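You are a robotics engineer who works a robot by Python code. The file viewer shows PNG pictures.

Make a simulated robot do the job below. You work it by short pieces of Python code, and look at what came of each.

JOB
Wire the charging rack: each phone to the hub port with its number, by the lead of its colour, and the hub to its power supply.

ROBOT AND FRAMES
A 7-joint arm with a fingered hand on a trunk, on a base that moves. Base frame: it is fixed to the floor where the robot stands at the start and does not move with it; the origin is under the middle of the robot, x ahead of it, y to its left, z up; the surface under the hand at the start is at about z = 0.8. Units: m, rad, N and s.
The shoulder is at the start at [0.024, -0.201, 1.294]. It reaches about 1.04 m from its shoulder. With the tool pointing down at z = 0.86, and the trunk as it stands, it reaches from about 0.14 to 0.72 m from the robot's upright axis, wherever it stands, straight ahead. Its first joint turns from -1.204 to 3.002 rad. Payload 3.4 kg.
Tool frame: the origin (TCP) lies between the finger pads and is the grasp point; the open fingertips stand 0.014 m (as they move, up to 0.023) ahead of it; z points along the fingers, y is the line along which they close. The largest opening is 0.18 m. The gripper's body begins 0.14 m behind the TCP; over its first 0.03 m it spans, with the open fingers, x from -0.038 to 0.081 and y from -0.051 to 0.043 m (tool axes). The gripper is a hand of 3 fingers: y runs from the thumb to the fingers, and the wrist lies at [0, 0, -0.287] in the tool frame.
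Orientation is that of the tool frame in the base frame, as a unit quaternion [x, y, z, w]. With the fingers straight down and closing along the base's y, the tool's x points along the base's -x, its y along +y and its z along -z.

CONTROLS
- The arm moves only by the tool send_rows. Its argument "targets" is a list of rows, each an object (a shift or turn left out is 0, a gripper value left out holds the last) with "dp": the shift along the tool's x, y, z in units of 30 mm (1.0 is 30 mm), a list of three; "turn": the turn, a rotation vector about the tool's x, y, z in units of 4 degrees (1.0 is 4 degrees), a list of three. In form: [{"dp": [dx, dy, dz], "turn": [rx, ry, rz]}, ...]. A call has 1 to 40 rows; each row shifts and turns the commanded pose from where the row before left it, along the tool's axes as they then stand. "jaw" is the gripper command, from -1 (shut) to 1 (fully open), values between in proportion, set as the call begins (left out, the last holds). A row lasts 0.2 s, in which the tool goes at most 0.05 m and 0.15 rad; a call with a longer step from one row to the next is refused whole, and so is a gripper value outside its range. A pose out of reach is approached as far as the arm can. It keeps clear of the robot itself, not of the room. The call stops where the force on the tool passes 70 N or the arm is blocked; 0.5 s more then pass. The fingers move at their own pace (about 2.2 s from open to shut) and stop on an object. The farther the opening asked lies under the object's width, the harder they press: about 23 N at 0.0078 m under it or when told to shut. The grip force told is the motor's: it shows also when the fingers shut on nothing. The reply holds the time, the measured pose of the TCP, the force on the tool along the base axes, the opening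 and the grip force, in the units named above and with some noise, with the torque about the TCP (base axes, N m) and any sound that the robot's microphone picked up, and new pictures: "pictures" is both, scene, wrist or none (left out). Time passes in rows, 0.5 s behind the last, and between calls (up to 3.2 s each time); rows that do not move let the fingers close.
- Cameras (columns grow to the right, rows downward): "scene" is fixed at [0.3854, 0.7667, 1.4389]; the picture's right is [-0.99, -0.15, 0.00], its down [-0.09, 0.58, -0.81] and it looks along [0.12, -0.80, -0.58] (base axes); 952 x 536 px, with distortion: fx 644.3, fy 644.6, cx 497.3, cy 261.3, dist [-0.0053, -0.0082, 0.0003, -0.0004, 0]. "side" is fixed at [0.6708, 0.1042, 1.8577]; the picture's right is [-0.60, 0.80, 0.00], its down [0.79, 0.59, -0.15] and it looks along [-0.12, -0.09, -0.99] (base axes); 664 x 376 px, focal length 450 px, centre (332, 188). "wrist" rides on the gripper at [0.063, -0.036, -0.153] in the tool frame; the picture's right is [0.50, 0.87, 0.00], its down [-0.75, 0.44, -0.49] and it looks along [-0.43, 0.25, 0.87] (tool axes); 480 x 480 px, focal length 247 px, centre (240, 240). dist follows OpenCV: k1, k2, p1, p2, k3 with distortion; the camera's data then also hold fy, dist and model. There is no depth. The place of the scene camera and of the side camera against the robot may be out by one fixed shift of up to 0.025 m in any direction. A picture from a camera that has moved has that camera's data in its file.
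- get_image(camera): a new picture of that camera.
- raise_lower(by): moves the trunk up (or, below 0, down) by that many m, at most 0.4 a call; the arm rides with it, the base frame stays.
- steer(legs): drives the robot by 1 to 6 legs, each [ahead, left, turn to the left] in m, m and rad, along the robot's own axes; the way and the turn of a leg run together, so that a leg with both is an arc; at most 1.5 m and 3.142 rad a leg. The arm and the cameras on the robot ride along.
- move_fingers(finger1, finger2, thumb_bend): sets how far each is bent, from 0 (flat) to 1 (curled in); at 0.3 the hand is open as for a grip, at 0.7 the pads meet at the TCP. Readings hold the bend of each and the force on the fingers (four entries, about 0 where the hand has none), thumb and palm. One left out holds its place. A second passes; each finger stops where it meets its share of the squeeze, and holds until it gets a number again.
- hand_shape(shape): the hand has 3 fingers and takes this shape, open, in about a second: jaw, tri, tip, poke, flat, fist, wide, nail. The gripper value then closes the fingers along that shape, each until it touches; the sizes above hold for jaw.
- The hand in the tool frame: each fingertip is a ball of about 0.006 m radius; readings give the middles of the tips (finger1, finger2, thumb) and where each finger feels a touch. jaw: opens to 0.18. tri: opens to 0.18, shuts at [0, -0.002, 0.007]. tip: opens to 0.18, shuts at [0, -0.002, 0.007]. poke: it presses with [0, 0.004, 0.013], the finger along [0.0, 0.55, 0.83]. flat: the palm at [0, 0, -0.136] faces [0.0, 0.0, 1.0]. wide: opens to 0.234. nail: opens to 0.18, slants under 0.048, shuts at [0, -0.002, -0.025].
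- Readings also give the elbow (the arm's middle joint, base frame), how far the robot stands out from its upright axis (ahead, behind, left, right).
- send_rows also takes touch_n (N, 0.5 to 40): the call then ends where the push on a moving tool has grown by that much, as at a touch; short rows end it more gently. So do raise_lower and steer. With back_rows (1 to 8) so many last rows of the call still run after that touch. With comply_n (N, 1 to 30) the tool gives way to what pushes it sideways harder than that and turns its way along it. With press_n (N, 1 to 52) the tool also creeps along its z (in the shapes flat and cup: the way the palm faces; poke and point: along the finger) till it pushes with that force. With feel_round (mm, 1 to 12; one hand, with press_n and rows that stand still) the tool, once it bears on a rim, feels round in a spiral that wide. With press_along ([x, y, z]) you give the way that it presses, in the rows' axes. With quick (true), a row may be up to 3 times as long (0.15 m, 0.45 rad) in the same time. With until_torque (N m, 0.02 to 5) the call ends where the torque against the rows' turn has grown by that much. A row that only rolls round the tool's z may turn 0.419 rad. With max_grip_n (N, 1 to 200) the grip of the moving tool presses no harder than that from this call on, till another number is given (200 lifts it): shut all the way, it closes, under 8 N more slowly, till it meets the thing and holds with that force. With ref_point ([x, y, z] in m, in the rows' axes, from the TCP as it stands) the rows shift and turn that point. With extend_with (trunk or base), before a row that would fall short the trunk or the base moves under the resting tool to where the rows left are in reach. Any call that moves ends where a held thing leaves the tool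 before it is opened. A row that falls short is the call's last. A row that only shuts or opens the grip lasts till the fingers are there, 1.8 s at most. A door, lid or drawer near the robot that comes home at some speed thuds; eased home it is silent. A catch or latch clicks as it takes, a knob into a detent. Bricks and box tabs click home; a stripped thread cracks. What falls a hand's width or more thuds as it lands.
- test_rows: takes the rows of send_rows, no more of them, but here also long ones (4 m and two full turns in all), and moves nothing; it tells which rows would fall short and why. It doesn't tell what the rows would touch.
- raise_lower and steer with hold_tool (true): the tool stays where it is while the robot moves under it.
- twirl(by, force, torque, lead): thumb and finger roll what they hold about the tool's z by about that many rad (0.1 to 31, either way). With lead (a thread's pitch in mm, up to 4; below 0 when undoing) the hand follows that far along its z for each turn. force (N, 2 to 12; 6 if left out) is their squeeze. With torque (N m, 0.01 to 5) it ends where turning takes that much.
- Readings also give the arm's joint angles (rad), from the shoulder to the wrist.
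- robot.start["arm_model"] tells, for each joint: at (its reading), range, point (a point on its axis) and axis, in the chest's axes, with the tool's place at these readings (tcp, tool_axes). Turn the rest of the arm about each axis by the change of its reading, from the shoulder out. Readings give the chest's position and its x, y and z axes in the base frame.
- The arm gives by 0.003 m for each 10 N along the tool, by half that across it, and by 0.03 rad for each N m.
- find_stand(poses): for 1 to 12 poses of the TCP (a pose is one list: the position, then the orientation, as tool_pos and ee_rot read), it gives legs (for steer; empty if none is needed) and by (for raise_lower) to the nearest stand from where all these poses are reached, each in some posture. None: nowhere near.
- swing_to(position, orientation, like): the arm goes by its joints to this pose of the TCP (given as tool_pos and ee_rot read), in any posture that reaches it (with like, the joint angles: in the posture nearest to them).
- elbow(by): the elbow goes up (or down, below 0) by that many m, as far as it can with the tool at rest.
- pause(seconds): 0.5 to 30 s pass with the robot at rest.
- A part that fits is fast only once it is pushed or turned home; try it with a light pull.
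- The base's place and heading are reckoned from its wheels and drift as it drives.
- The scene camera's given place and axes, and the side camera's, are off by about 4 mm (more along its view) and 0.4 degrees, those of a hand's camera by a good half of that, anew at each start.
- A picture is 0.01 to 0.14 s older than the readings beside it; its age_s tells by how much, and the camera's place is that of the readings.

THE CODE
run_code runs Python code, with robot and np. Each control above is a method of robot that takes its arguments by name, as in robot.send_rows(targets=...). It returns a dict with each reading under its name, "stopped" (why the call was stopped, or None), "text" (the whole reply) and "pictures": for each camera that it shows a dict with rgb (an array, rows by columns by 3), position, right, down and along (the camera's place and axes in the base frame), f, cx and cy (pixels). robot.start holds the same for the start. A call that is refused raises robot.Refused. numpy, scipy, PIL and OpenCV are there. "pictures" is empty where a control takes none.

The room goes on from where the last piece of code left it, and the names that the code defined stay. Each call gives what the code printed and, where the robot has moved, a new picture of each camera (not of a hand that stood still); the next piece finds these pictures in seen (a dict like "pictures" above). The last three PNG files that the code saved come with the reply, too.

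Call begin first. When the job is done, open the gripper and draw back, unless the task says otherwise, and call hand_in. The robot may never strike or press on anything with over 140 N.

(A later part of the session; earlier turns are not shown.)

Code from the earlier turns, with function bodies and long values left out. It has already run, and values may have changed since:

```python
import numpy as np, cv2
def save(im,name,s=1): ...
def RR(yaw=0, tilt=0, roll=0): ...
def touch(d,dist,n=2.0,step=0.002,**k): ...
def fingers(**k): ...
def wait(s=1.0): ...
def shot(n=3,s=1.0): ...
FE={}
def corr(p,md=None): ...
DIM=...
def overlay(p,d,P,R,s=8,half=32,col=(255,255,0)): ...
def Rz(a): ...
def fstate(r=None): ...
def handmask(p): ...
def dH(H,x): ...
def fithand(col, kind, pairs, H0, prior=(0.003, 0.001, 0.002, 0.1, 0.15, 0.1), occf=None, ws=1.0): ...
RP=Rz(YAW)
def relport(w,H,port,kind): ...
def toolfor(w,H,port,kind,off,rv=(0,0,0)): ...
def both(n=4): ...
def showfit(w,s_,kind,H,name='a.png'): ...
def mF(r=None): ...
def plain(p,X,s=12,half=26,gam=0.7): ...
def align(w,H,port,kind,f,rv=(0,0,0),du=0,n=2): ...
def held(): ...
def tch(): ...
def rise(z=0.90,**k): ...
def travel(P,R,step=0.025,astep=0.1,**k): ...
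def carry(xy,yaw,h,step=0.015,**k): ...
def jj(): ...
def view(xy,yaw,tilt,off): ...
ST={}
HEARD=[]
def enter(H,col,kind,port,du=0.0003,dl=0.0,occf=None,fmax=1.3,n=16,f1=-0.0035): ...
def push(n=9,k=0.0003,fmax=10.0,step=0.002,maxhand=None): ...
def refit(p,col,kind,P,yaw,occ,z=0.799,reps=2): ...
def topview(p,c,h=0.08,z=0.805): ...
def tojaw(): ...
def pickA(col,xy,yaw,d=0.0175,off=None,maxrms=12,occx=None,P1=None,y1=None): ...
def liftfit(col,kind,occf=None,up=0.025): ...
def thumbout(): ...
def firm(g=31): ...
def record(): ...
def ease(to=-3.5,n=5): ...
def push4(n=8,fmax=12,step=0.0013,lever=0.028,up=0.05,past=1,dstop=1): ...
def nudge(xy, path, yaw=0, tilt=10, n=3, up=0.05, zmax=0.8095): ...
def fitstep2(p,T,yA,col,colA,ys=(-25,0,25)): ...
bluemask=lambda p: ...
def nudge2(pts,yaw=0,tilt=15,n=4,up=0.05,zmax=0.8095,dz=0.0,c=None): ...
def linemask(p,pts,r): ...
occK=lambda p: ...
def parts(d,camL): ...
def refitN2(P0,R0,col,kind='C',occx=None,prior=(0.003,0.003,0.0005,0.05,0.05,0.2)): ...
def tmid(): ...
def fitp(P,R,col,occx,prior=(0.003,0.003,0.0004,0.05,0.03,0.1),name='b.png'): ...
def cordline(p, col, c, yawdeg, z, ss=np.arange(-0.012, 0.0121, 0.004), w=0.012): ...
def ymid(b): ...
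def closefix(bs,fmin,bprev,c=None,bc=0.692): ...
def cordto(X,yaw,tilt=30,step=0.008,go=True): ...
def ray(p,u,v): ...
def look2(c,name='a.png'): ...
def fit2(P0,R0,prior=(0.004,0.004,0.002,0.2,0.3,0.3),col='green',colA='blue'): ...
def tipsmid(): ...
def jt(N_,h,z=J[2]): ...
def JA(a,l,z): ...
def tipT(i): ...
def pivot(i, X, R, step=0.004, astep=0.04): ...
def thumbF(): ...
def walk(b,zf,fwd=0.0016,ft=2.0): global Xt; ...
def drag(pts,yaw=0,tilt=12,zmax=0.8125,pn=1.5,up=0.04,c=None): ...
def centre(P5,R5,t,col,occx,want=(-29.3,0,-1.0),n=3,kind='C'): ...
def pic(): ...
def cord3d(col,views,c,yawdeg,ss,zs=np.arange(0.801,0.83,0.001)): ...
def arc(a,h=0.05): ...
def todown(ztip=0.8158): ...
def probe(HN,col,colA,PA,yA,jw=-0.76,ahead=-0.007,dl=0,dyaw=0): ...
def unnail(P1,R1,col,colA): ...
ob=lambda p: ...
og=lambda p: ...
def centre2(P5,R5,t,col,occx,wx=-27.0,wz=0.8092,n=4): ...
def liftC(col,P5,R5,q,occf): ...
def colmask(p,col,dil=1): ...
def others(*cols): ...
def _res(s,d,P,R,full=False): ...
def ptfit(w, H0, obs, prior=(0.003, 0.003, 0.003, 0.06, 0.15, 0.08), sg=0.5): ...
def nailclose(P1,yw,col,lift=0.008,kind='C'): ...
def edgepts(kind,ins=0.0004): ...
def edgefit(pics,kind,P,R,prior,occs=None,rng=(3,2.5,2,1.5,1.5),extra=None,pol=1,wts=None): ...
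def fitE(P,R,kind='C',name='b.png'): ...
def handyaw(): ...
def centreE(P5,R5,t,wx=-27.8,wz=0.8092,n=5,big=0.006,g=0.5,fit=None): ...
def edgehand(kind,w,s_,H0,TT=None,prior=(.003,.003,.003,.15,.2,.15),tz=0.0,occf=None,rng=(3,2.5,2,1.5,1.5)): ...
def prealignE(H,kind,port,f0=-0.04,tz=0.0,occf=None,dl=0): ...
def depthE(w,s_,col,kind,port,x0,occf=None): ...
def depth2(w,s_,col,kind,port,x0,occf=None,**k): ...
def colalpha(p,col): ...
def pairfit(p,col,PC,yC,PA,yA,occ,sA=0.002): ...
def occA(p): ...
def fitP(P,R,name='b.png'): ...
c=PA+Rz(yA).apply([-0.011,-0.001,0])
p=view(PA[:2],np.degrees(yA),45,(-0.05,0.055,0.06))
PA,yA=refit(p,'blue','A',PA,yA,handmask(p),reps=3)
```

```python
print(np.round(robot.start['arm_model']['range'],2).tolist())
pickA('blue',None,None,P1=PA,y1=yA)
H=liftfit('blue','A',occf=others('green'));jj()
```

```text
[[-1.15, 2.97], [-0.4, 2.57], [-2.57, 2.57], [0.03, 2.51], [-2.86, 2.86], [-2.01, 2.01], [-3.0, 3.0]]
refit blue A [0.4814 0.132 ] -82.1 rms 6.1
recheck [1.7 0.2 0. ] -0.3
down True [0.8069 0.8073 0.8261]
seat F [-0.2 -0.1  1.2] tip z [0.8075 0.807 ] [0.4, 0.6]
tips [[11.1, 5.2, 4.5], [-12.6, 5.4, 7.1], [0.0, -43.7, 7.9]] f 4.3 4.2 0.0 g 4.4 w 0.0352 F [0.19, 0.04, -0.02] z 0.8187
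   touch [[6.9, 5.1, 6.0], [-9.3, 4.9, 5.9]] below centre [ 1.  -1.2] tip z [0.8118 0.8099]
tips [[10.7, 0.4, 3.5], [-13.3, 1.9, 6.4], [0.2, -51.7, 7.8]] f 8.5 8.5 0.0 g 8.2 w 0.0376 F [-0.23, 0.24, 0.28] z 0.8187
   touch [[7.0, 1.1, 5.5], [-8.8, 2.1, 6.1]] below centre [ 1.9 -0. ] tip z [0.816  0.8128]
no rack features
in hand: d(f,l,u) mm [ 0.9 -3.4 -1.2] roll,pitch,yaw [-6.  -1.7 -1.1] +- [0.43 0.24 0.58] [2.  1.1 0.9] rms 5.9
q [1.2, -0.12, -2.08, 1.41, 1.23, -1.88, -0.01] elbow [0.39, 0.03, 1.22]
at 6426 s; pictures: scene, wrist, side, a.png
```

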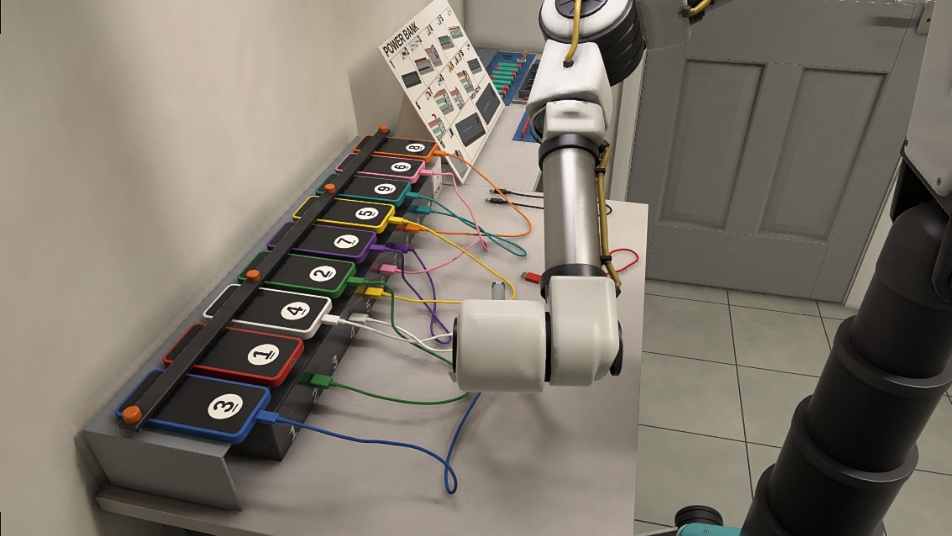

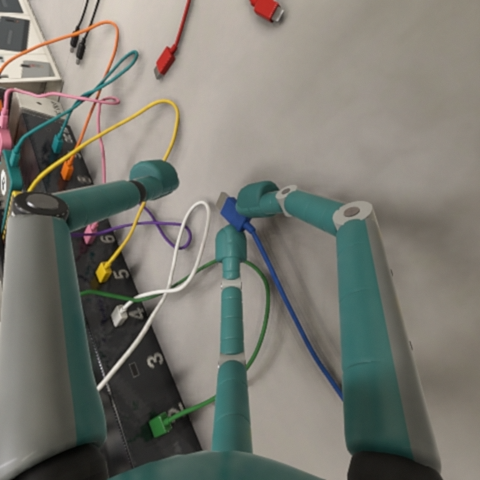

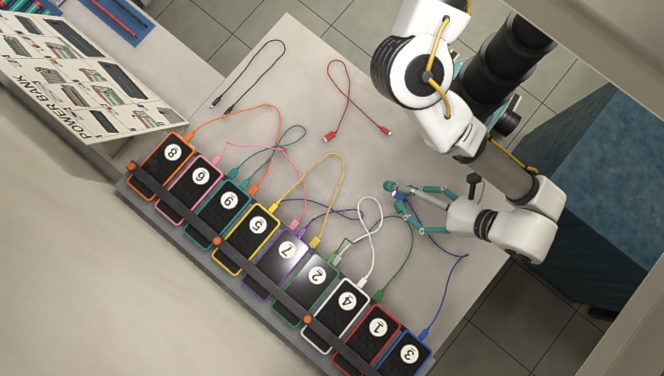

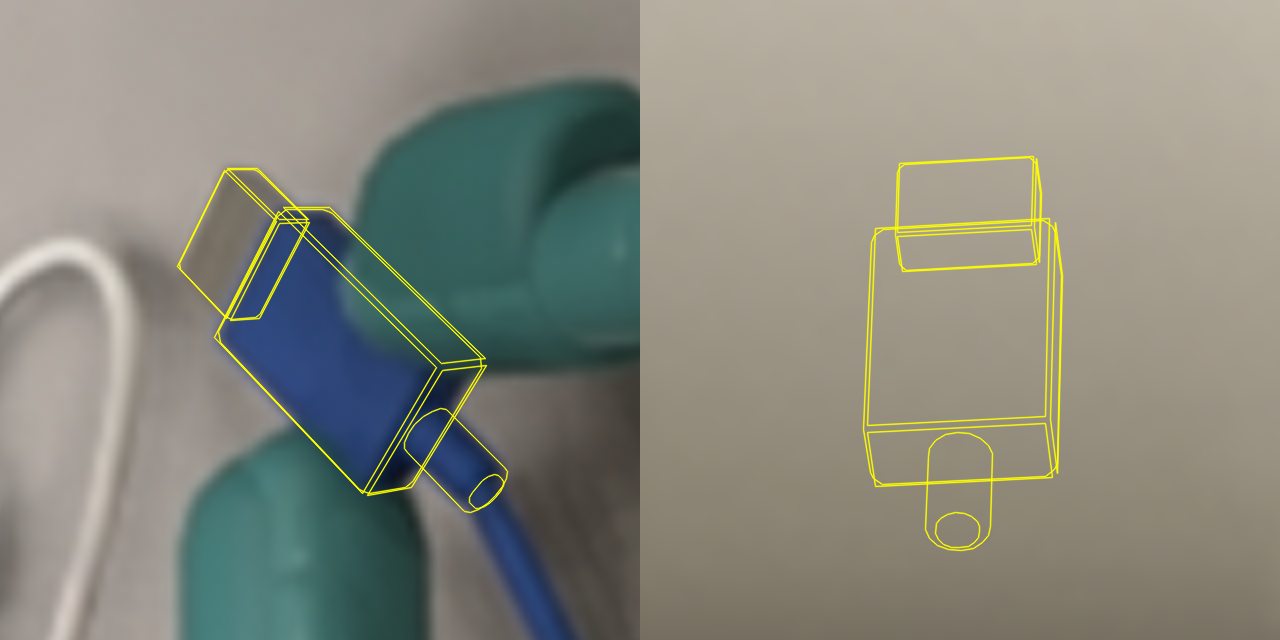

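```python
thumbout()
carry((0.475,0.15),-60,0.05,step=0.01)
carry((0.49,0.18),-30,0.06,step=0.01)
carry((0.53,0.20),-3,0.06,step=0.01)
w,s_=both();oc=others('green');H=fithand('blue','A',[(w,s_)],H,occf=oc,prior=(0.002,0.001,0.002,0.1,0.1,0.1));showfit(w,s_,'A',H);relport(w,H,'h3','A');tch();jj()
```

```text
at [0.475 0.15 ] -60 0.05 F [0.7, 0.0, -0.6] ff [8.5, 8.5]
at [0.49 0.18] -30 0.06 F [0.0, -0.3, 0.1] ff [8.3, 8.5]
at [0.53 0.2 ] -3 0.06 F [-0.7, 0.1, 0.2] ff [8.5, 8.4]
no rack features
in hand: d(f,l,u) mm [ 1.3  0.8 -1.5] roll,pitch,yaw [0.2 2.8 0.2] +- [0.12 0.14 0.18] [1.4 0.5 0.4] rms 6.1
nose to h3 (f,l,u) mm [-144.12   21.75   22.21] roll,pitch,yaw [-5.8  0.7 -1.1]
   touch [[7.0, 1.4, 5.4], [-9.1, 2.0, 5.9]] below centre [ 2.  -0.3] tip z [0.8678 0.8648]
q [1.41, 0.11, -2.45, 2.0, 0.34, -1.48, -0.64] elbow [0.42, -0.06, 1.28]
at 6438 s; pictures: scene, wrist, side, a.png
```

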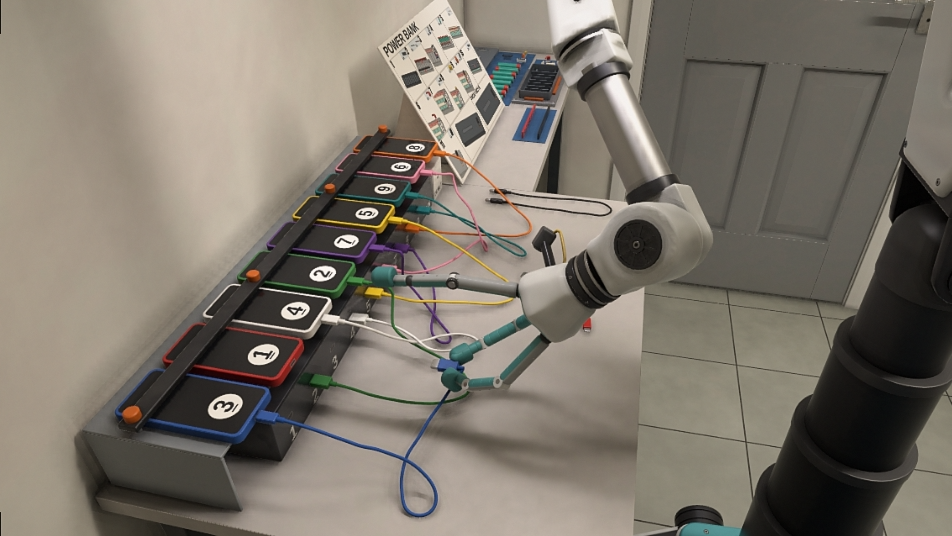

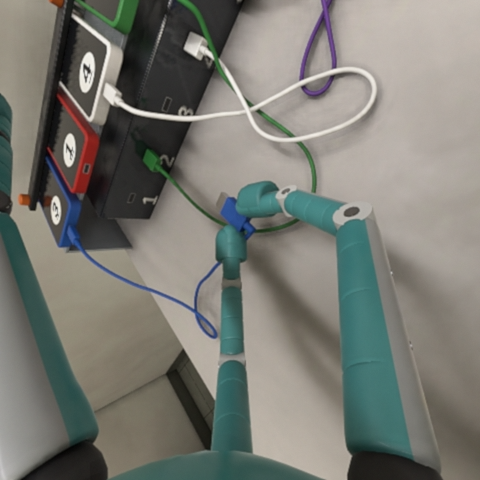

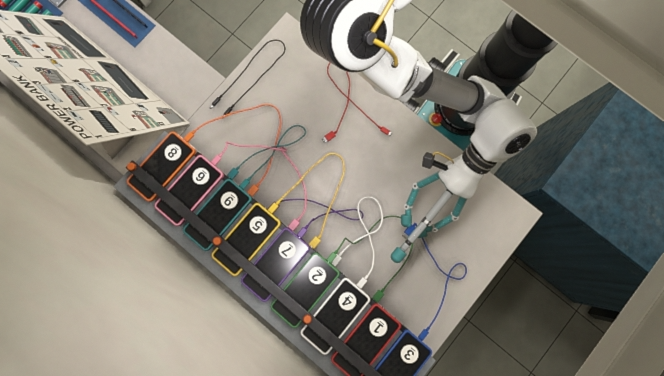

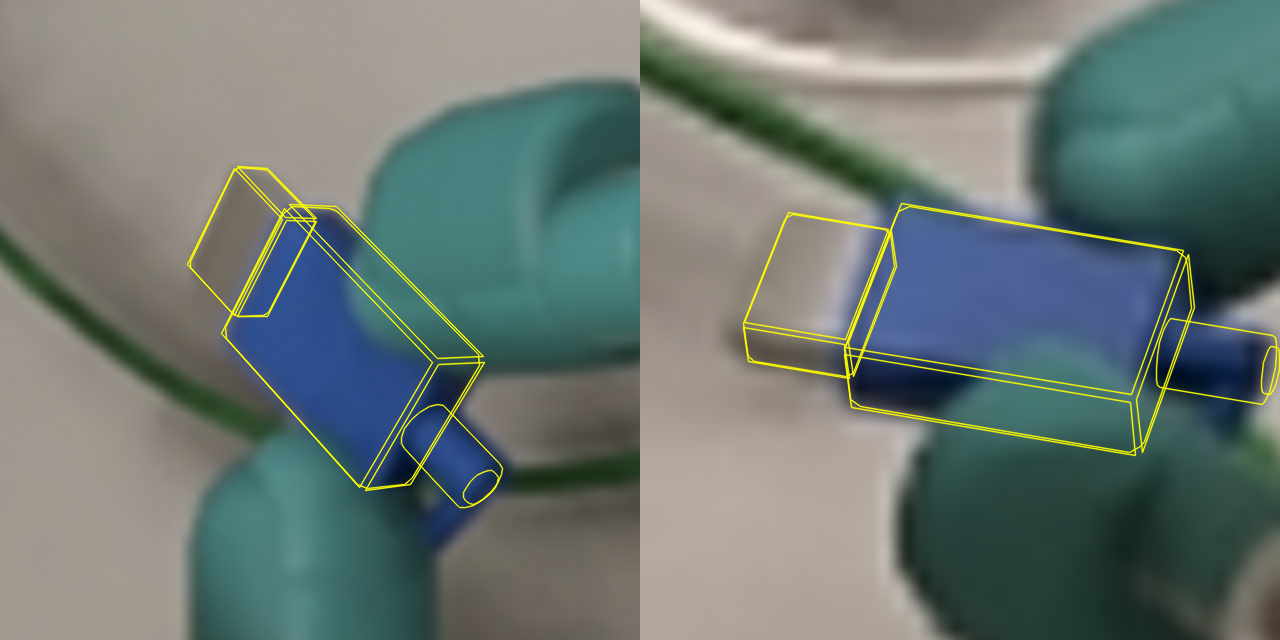

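```python
ST['F0']=mF(wait(0.6))
for o in ([-0.09,0.028,0.02],[-0.06,0.022,0.016]):
    w=corr(shot(1,0.5));r=travel(*toolfor(w,H,'h3','A',o),step=0.008,astep=0.05);held();print(o,(mF(wait(0.5))-ST['F0']).round(1))
w,s_=both();H=fithand('blue','A',[(w,s_)],H,occf=oc,prior=(0.002,0.001,0.002,0.1,0.1,0.1));showfit(w,s_,'A',H);relport(w,H,'h3','A')
```

```text
[-0.09, 0.028, 0.02] [-0.1  0.5  0.2]
[-0.06, 0.022, 0.016] [-0.3  0.1  0.7]
reg ['h1', 'h3', 'pred', 'Lwhite'] shift mm [ 0.  -0.8 -0.5] res px 0.07
in hand: d(f,l,u) mm [-0.7 -0.4  0.6] roll,pitch,yaw [-1.5 -0.6  0.1] +- [0.17 0.18 0.22] [1.8 0.7 0.6] rms 8.1
nose to h3 (f,l,u) mm [-59.22  22.96  16.39] roll,pitch,yaw [-1.7 -0.8  0.3]
at 6445 s; pictures: scene, wrist, side, a.png
```

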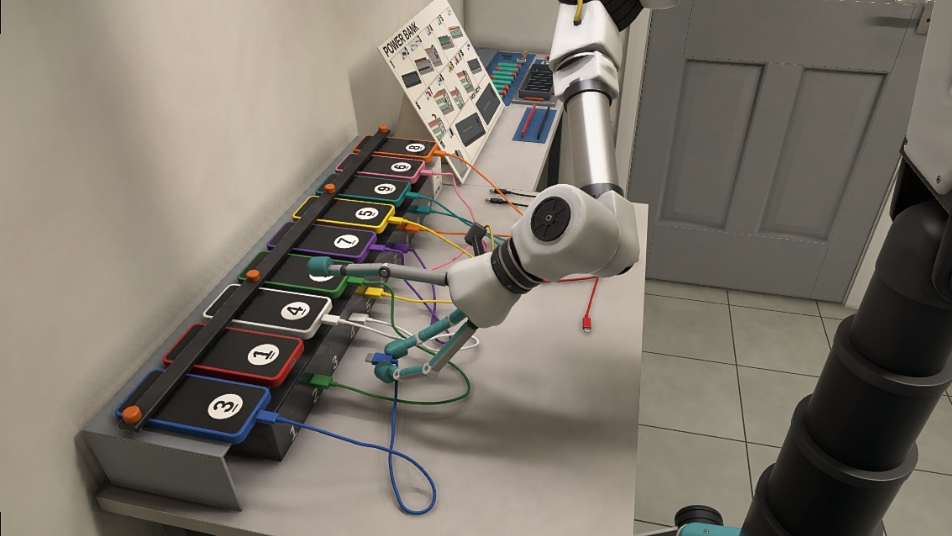

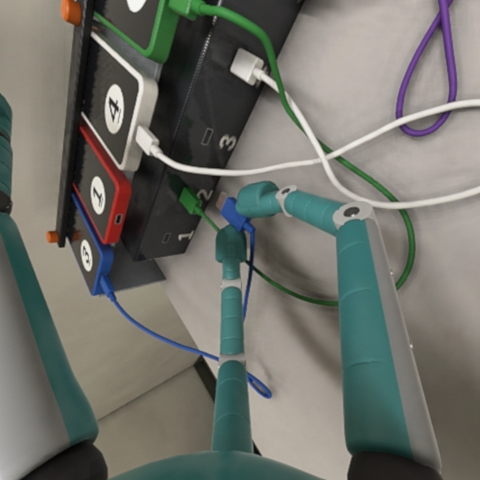

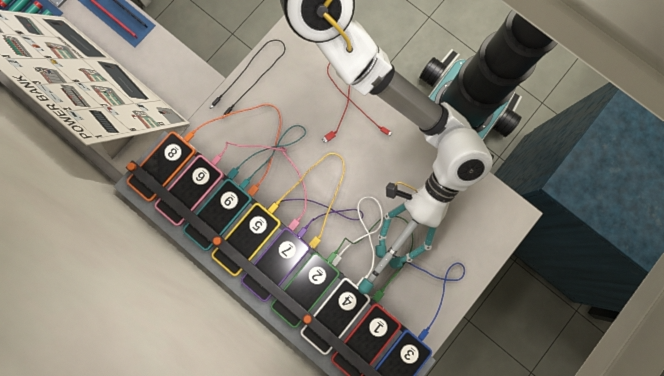

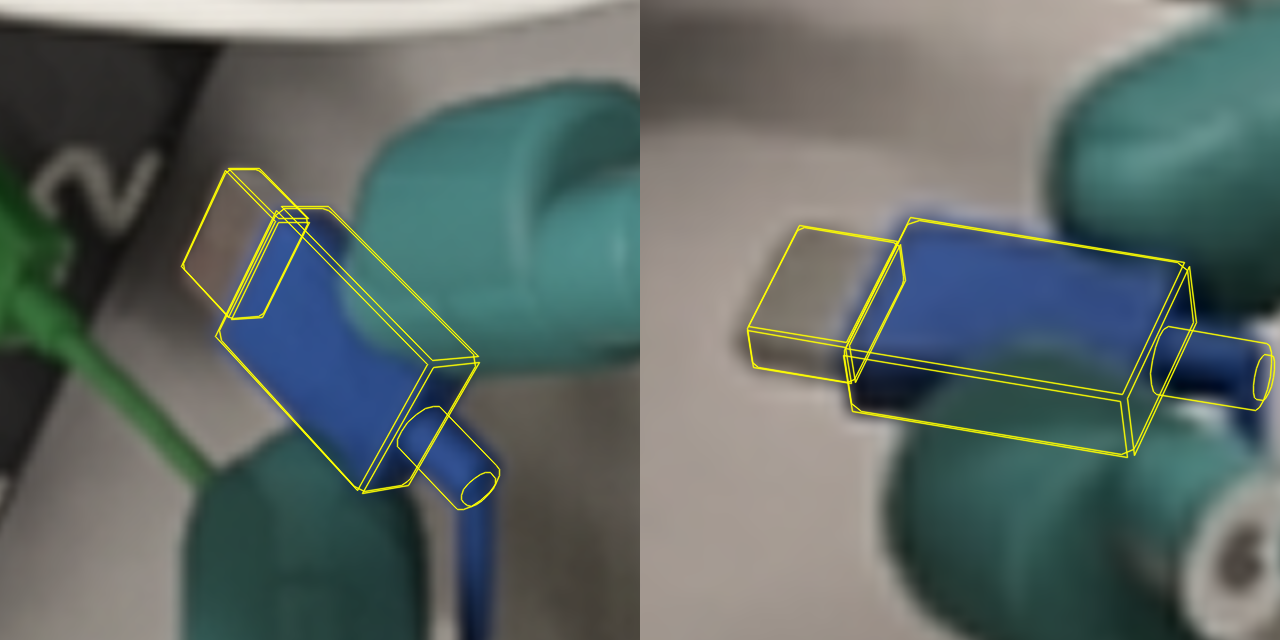

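```python
for o in ([-0.05,0.012,0.006],[-0.038,0.002,0.002],[-0.024,0.0,0.001]):
    w=corr(shot(1,0.5));r=travel(*toolfor(w,H,'h3','A',o),step=0.006,astep=0.05);held();print(o,(mF(wait(0.5))-ST['F0']).round(1))
w,s_=both();H=fithand('blue','A',[(w,s_)],H,occf=oc,prior=(0.001,0.001,0.001,0.05,0.05,0.05));showfit(w,s_,'A',H);relport(w,H,'h3','A')
```

```text
[-0.05, 0.012, 0.006] [-0.3  0.2  0.4]
[-0.038, 0.002, 0.002] [-0.4  0.6  0.3]
[-0.024, 0.0, 0.001] [-0.5  0.6  0.1]
reg ['h1', 'h3', 'pred', 'Lwhite'] shift mm [ 0.9 -0.8  0.4] res px 0.26
in hand: d(f,l,u) mm [ 0.6  0.1 -0. ] roll,pitch,yaw [ 0.8 -1.3 -0.5] +- [0.5  0.51 0.6 ] [3.8 2.1 1.7] rms 17.3
nose to h3 (f,l,u) mm [-22.93   1.1    0.3 ] roll,pitch,yaw [ 0.7 -1.5 -0.3]
at 6452 s; pictures: scene, wrist, side, a.png
```

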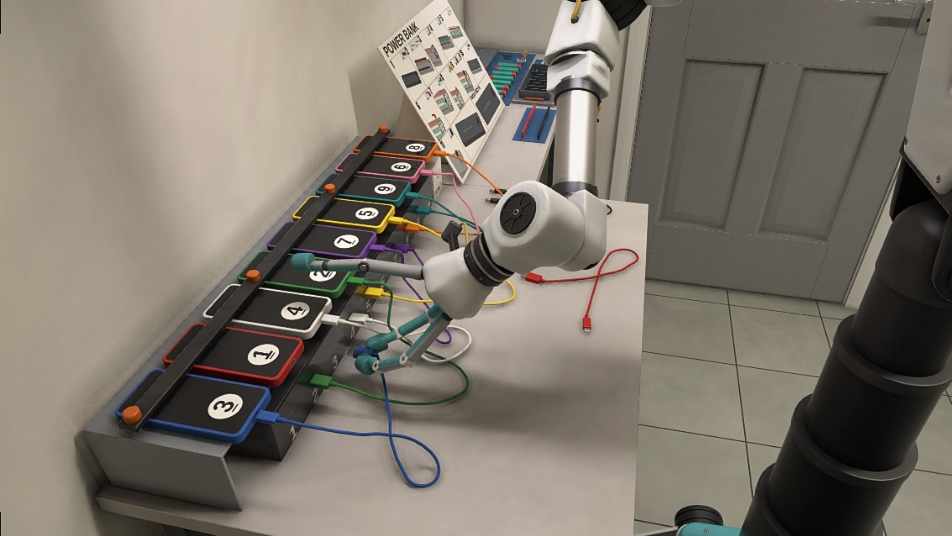

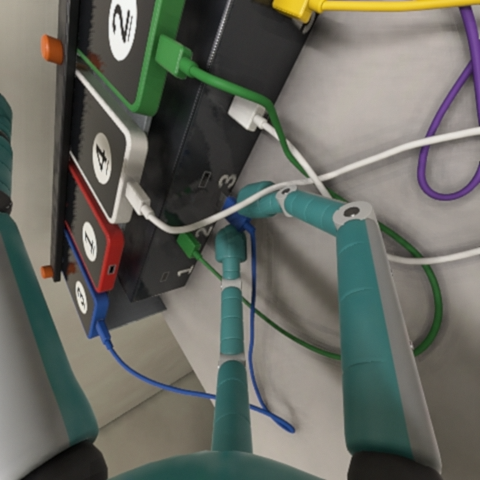

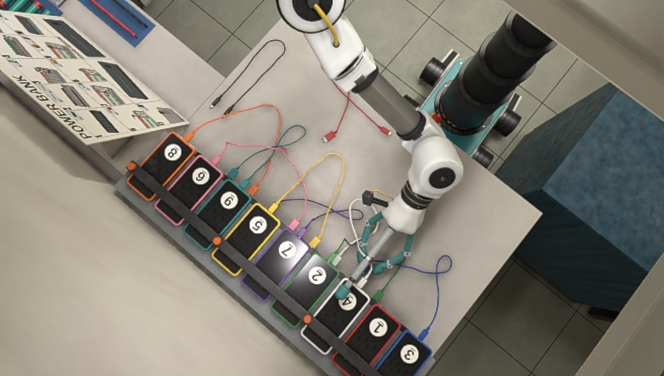

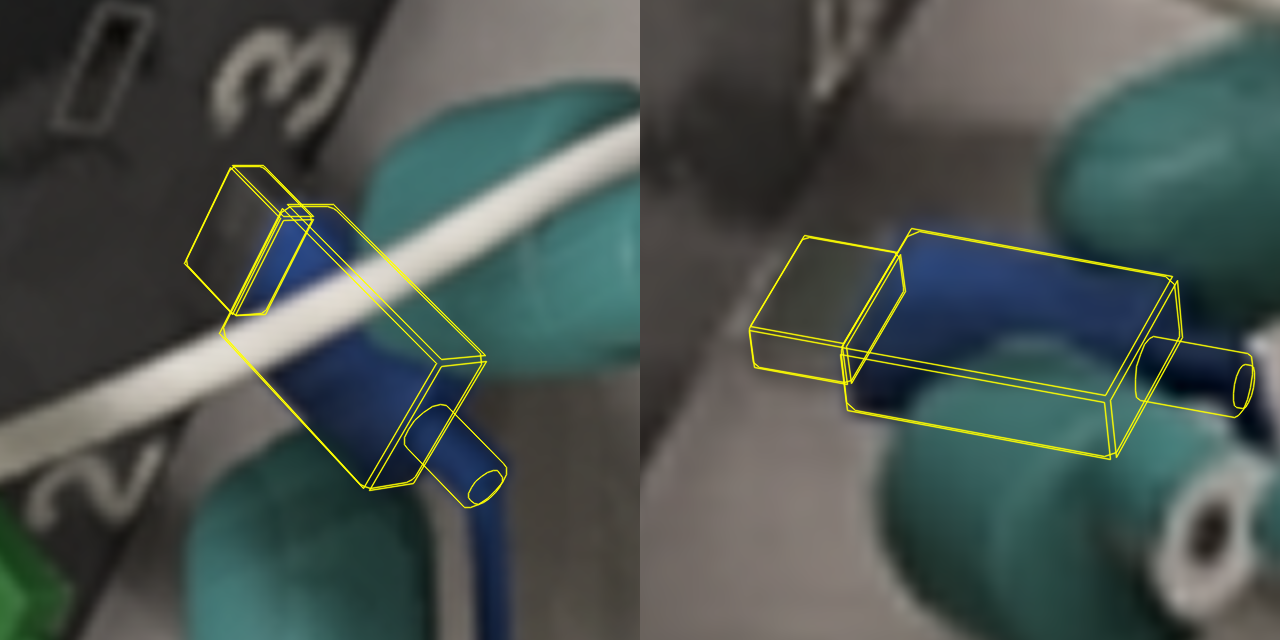

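```python
H=dH(H,-0.7*np.r_[0.0006,0.0001,0,np.radians([0.8,-1.3,-0.5])])
oc=others('green','white')
w=align(w,H,'h3','A',-0.012)
r=enter(H,'blue','A','h3',du=0.0005,occf=oc)
```

```text
aligned [-11.88   0.39   0.29]
aligned [-2.98  0.22  0.68]
   [-2.4 -0.9  0.6] [-0.2 -0.1 -0. ]
   [-1.8 -0.9  0.6] [-0.5 -0.5  0. ]
   [-1.4  0.2  0.3] [-0.1 -0.4 -0.2]
   [-1.   0.8  0.1] [-0.1 -0.5 -0.2]
   [-0.7 -0.5  0.3] [-0.7 -0.4  0.2]
   [-0.  -0.7  0.3] [-1.6 -0.1  0.4]
hand [-0.  -0.7  0.3] depth -0.4 side -0.7 pitch 1 yaw 0 rms 22 F [-1.4 -0.6  0.5] ff [8.5, 8.7]
at 6465 s; pictures: scene, wrist, side, a.png
```

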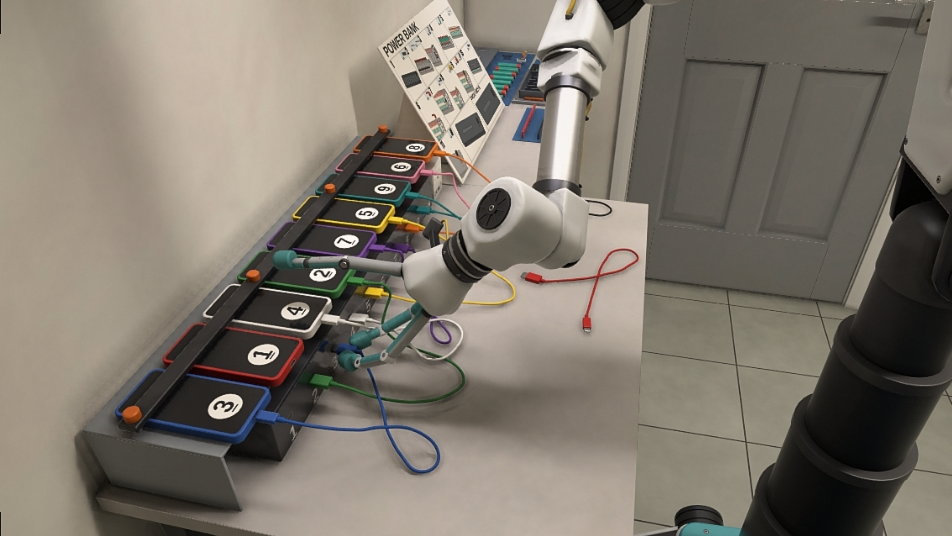

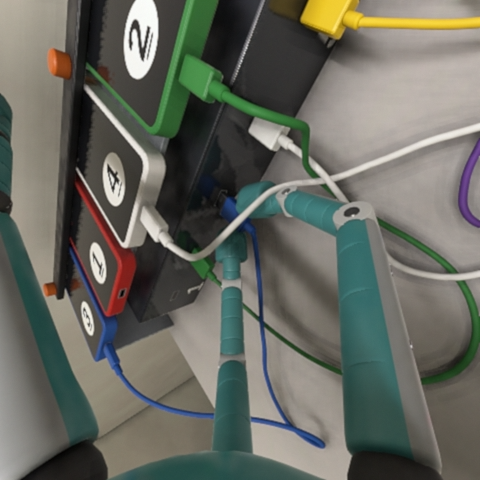

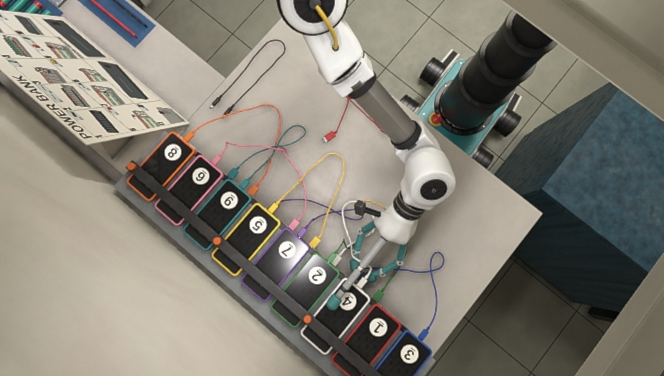

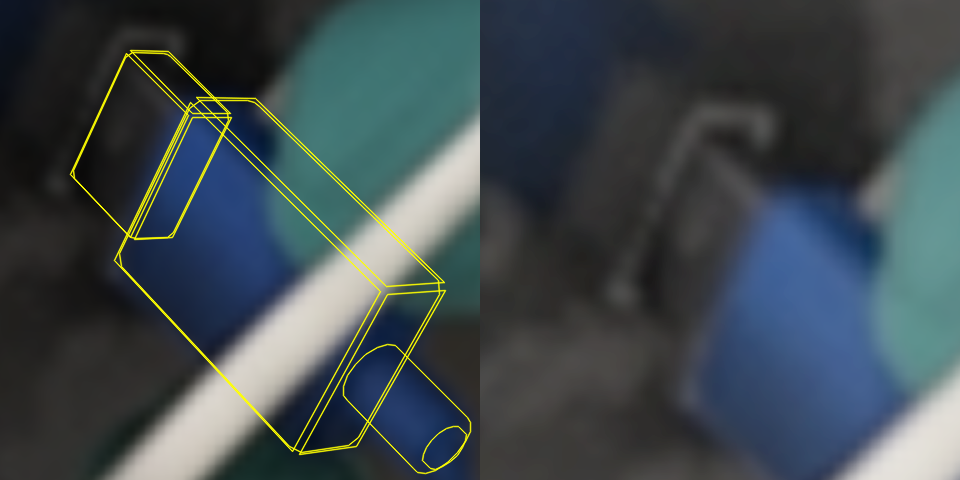

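```python
push(n=5,k=0.0003,fmax=5,step=0.0017)
```

```text
hand [ 1.2 -0.2  2.2] depth 0.4 side -1.5 pitch 4 yaw -1 rms 22 F [-1.8 -0.3 -0.1] ff [8.9, 8.8]  
hand [2.6 0.2 1.1] depth 1.5 side -0.9 pitch 2 yaw -1 rms 20 F [-4.3 -1.3  0.4] ff [9.6, 9.0]  
hand [ 3.7 -0.8  1.8] depth 2.0 side -0.9 pitch 1 yaw -2 rms 22 F [-5.8 -0.7  0.6] ff [9.5, 9.2]
at 6469 s; pictures: scene, wrist, side, a.png
```

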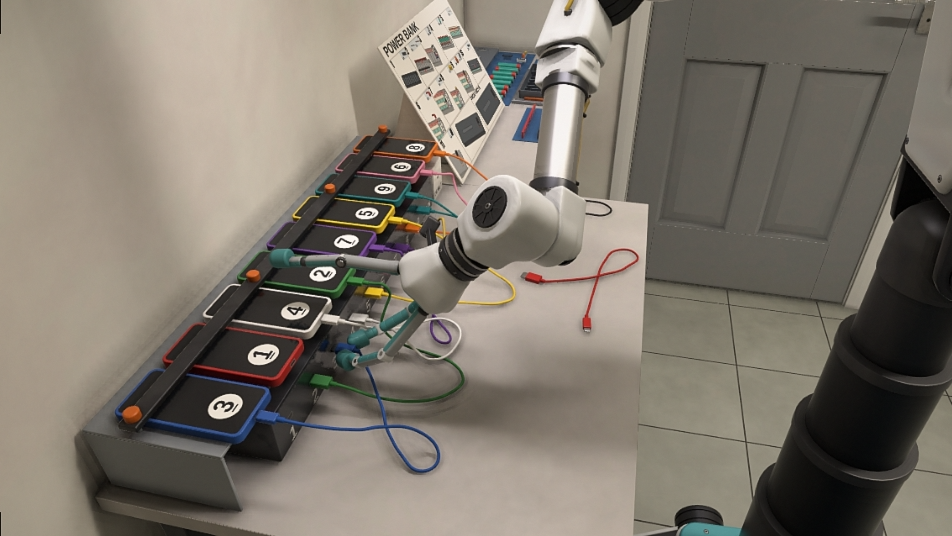

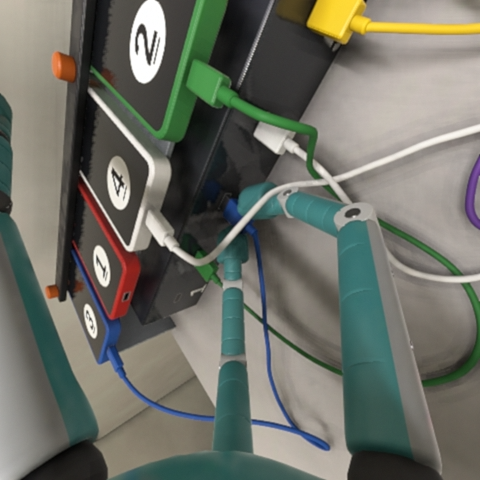

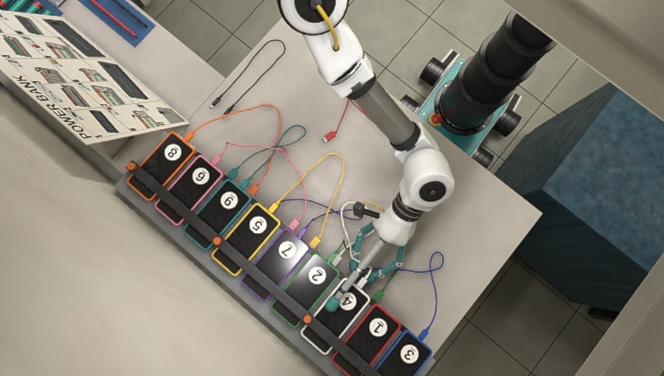

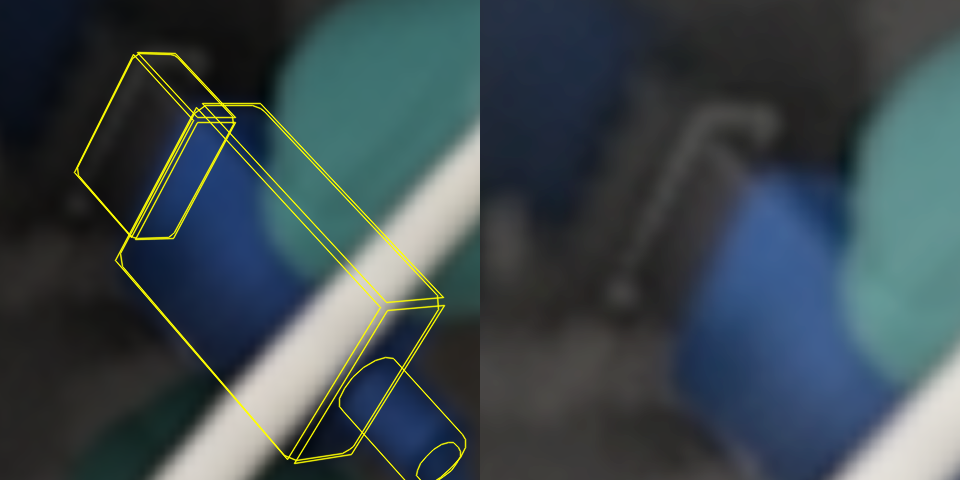

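```python
firm()
push(n=6,k=0.00025,fmax=12.5,step=0.002,maxhand=0.0165)
print(HEARD[-2:])
```

```text
tips [[9.8, 1.3, 4.4], [-12.9, 3.1, 6.4], [0.1, -137.9, -14.4]] f 10.4 9.8 0.0 g 9.8 w 0.1253 F [-6.11, -0.02, 0.75] z 0.8493
hand [ 4.7 -0.1  2.6] depth 4.5 side -0.4 pitch 8 yaw 0 rms 17 F [-7.4 -2.2  1. ] ff [11.3, 9.6]  
hand [ 5.8 -0.1  2.3] depth 5.4 side -0.2 pitch 6 yaw 0 rms 18 F [-9.  -1.6  1.3] ff [11.1, 10.0]  
hand [6.9 0.1 2.8] depth 5.5 side -0.2 pitch 7 yaw 0 rms 18 F [-9.9 -1.8  1.6] ff [11.4, 9.9]  
hand [8.3 0.4 1.7] depth 7.4 side -0.5 pitch 5 yaw -1 rms 18 F [-11.1  -1.9   1.9] ff [11.9, 9.7]  
hand [11.   0.4  2.6] depth 6.4 side -0.9 pitch 10 yaw 0 rms 18 F [-9.2 -2.1  0.1] ff [11.4, 9.3]  
   HEARD snap at 6478.9
hand [13.7  0.3  2.3] depth 8.5 side -0.9 pitch 9 yaw -0 rms 16 F [-9.1 -1.5  1.6] ff [11.3, 9.3] {'heard': 'snap'} 
[(6323.0, 'snap'), (6478.9, 'snap')]
at 6480 s; pictures: scene, wrist, side, a.png
```

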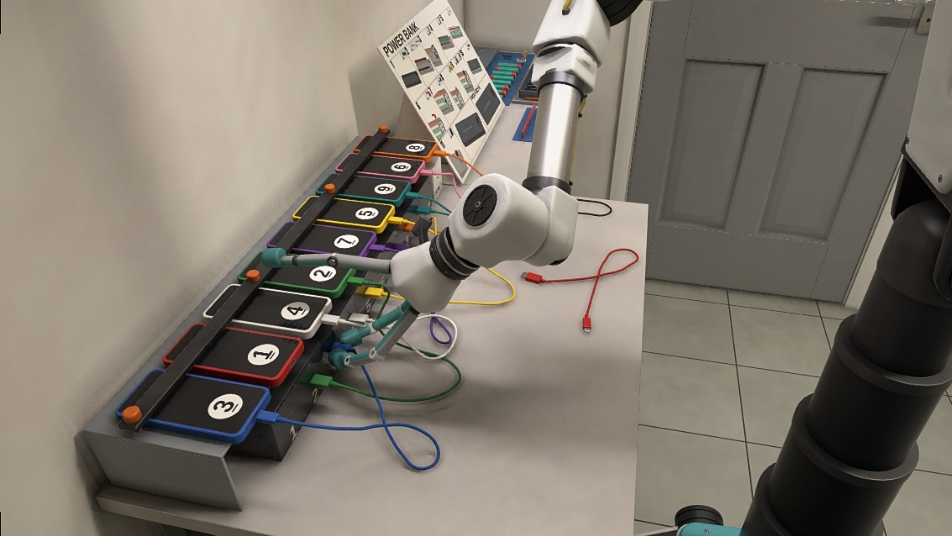

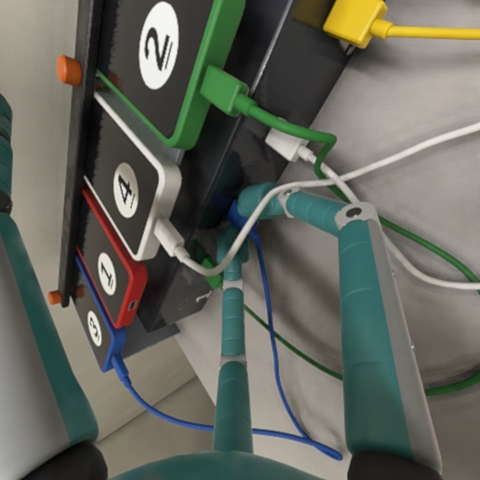

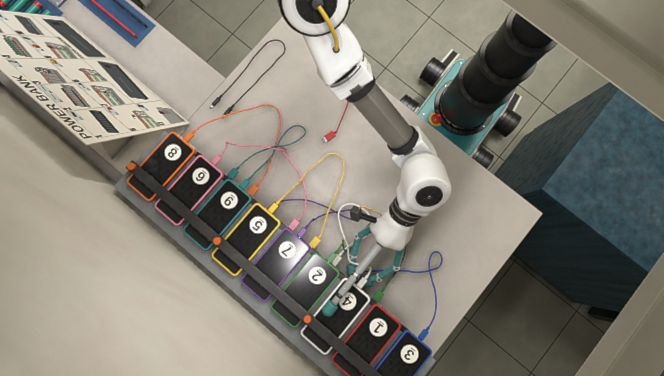

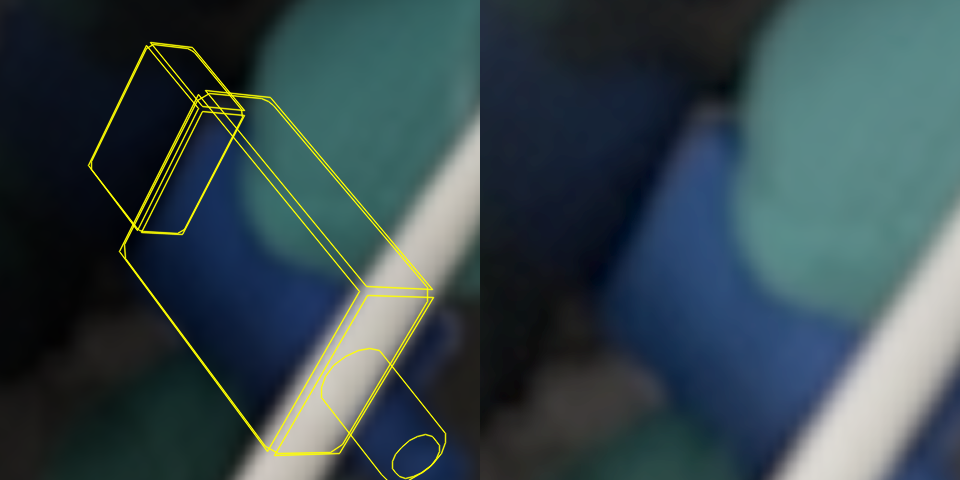

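```python
ease()
fingers(finger1=0.645,finger2=0.645);fingers(finger1=0.645,finger2=0.645);fstate()
for v in ([-0.004,0,0.010],[-0.012,0.0,0.006],[-0.015,0.004,0.002],[-0.02,0.008,0.003]):
    v=RP.apply(v);r=touch(v,np.linalg.norm(v),n=2.0,step=0.004);print(r['stopped'],(np.array(r['force'])-ST['F0']).round(1),r['finger forces'][:2])
    if r['stopped']: break
x=np.array(ST['x'],float);x[0]=0.009;x[1:]=0;ST['x']=x
record()
```

```text
F [-5.1 -0.1 -0.2] [9.7, 9.3]
  F [-2.6  0.1 -0.7] [9.1, 9.4]
tips [[18.7, 10.0, 7.6], [-18.2, 10.6, 6.8], [0.1, -137.9, -14.4]] f 0.0 0.1 0.0 g 0.2 w 0.1359 F [-0.07, 0.11, 0.14] z 0.8515
None [-0.3 -0.3  0.4] [0.1, 0.1]
None [-0.2 -0.8 -0.1] [0.0, 0.0]
None [-0.8 -0.8  0.5] [0.1, 0.0]
None [ 0.2 -0.8 -0.2] [0.0, 0.0]
balls [-68.1  14.2  22.1] depth 6.8 side -0.2 pitch 6 yaw -3 F [-0.1 -0.2  0.4] [0.0, 0.1]
['h2', 'porange', 'h8', 'pteal', 'h9', 'ppurple', 'h7', 'h6', 'ppink', 'pgreen', 'pyellow', 'h5', 'pwhite', 'h4', 'pblue', 'h3'] {'pteal': 6.2, 'h9': 9.3, 'ppurple': np.float64(6.2), 'h7': np.float64(9.2), 'h6': 8.2, 'ppink': 5.4, 'pgreen': 4.9, 'pyellow': 5.1, 'h5': 8.3, 'pwhite': 6.3, 'h4': 7.5, 'pblue': 4.4, 'h3': 6.8}
at 6490 s; pictures: scene, wrist, side, a.png
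```

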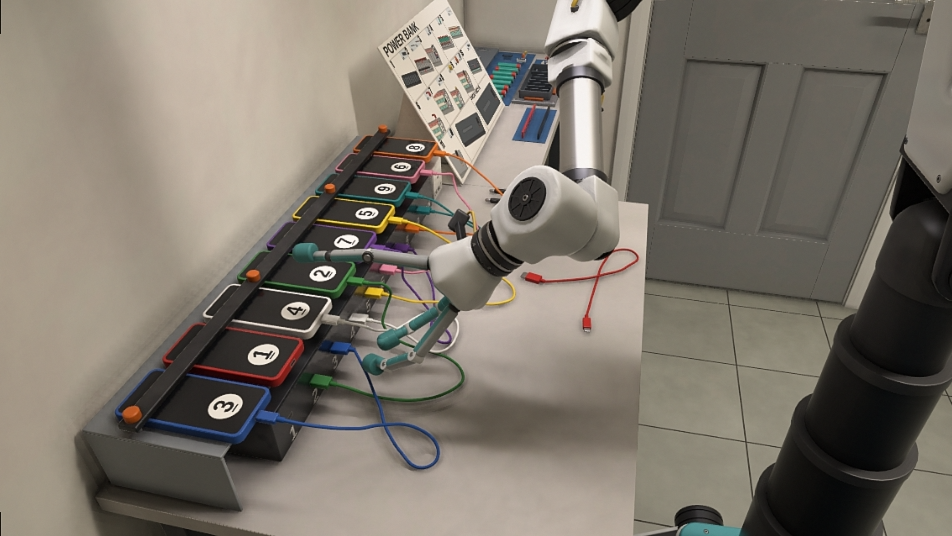

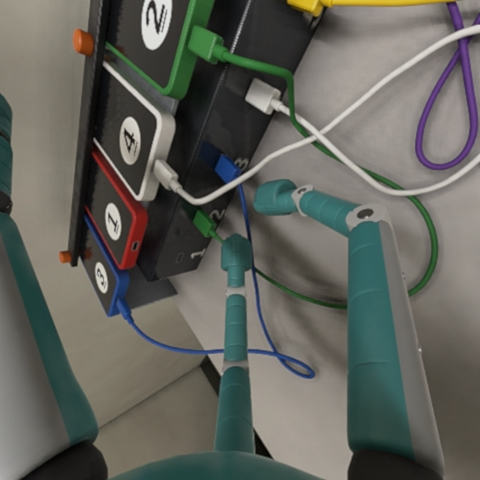

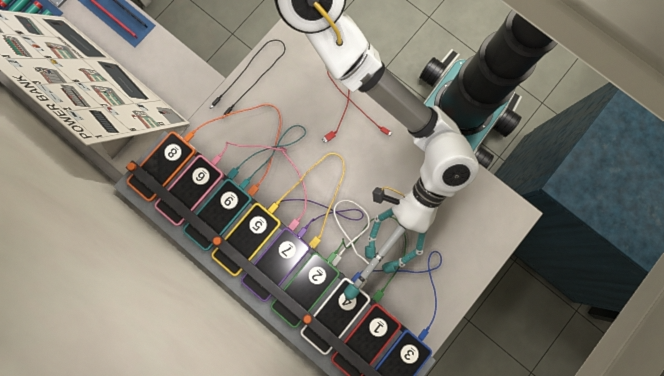

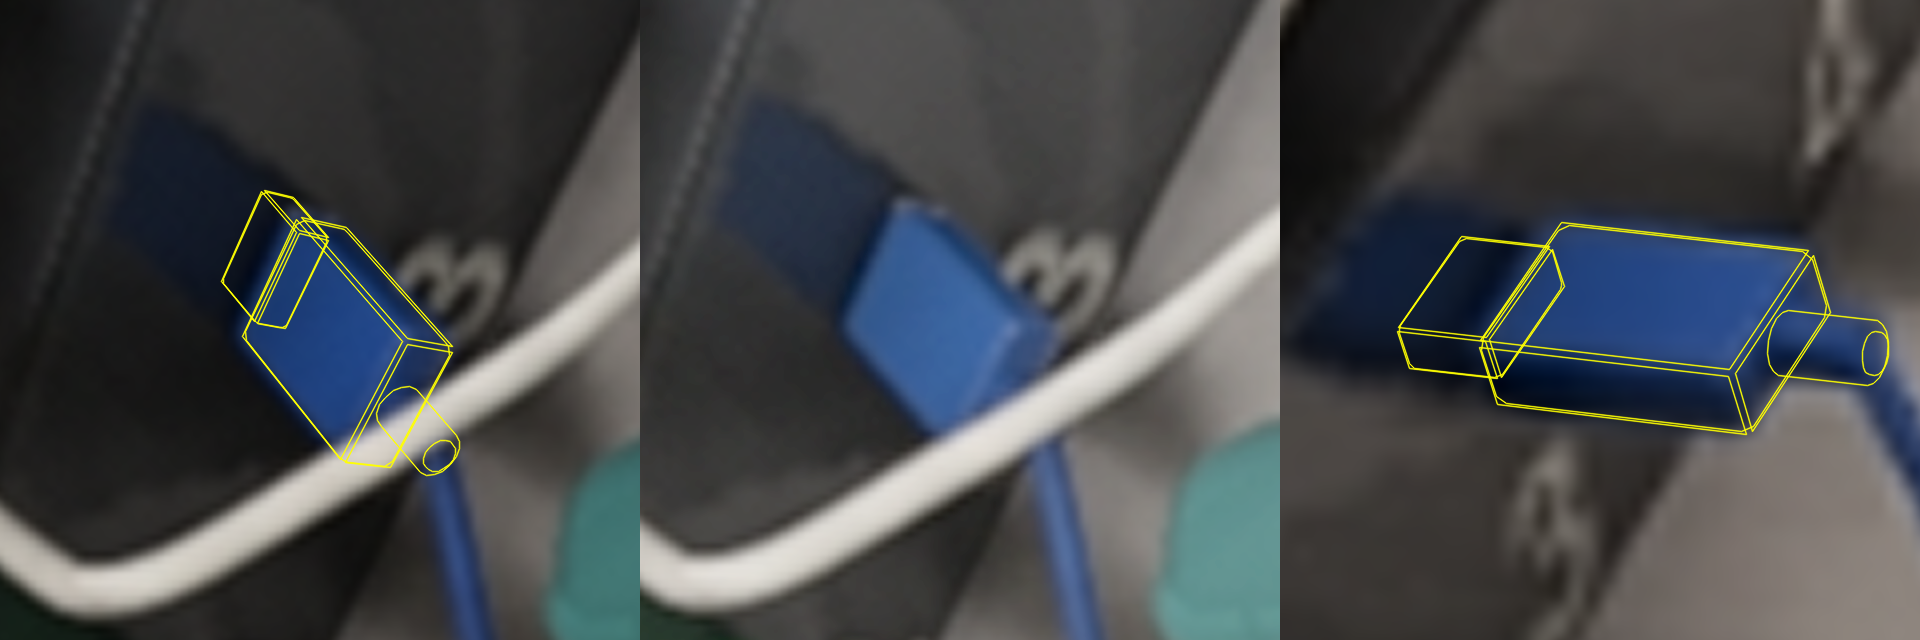

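```python
v=RP.apply([-0.025,0.012,0.012]);r=touch(v,np.linalg.norm(v),n=2.0,step=0.006);print(r['stopped'])
v=RP.apply([-0.005,0.03,0.02]);r=touch(v,np.linalg.norm(v),n=2.0,step=0.006);print(r['stopped'])
travel(FE['h2']+RP.apply([-0.075,0.05,0.055]),RR(-3,45,-90),step=0.01)
w,s_=both(5)
ims=[]
for port in ['h2','h3']:
    c=FE[port]+RP.apply([-0.008,0,0])
    P=FE[port]+RP.apply([0.0095-DIM['A']['Ls'],0,0])
    ims.append(np.vstack([np.hstack([plain(w,c,12,20),plain(s_,c,12,20)])]))
save(np.vstack(ims),'a.png');print(DIM['A'])
```

```text
None
None
reg ['h1', 'Lblue', 'pred', 'Lred'] shift mm [0.9 0.8 0.2] res px 0.09
{'L': 0.0232, 'W': 0.0152, 'H': 0.007, 'Ls': 0.0085, 'ws': 0.0116, 'hs': 0.0045, 'Lr': 0.008, 'rr': 0.0026, 'e': 0.001, 'Lc': 0.0005}
at 6497 s; pictures: scene, wrist, side, a.png
```

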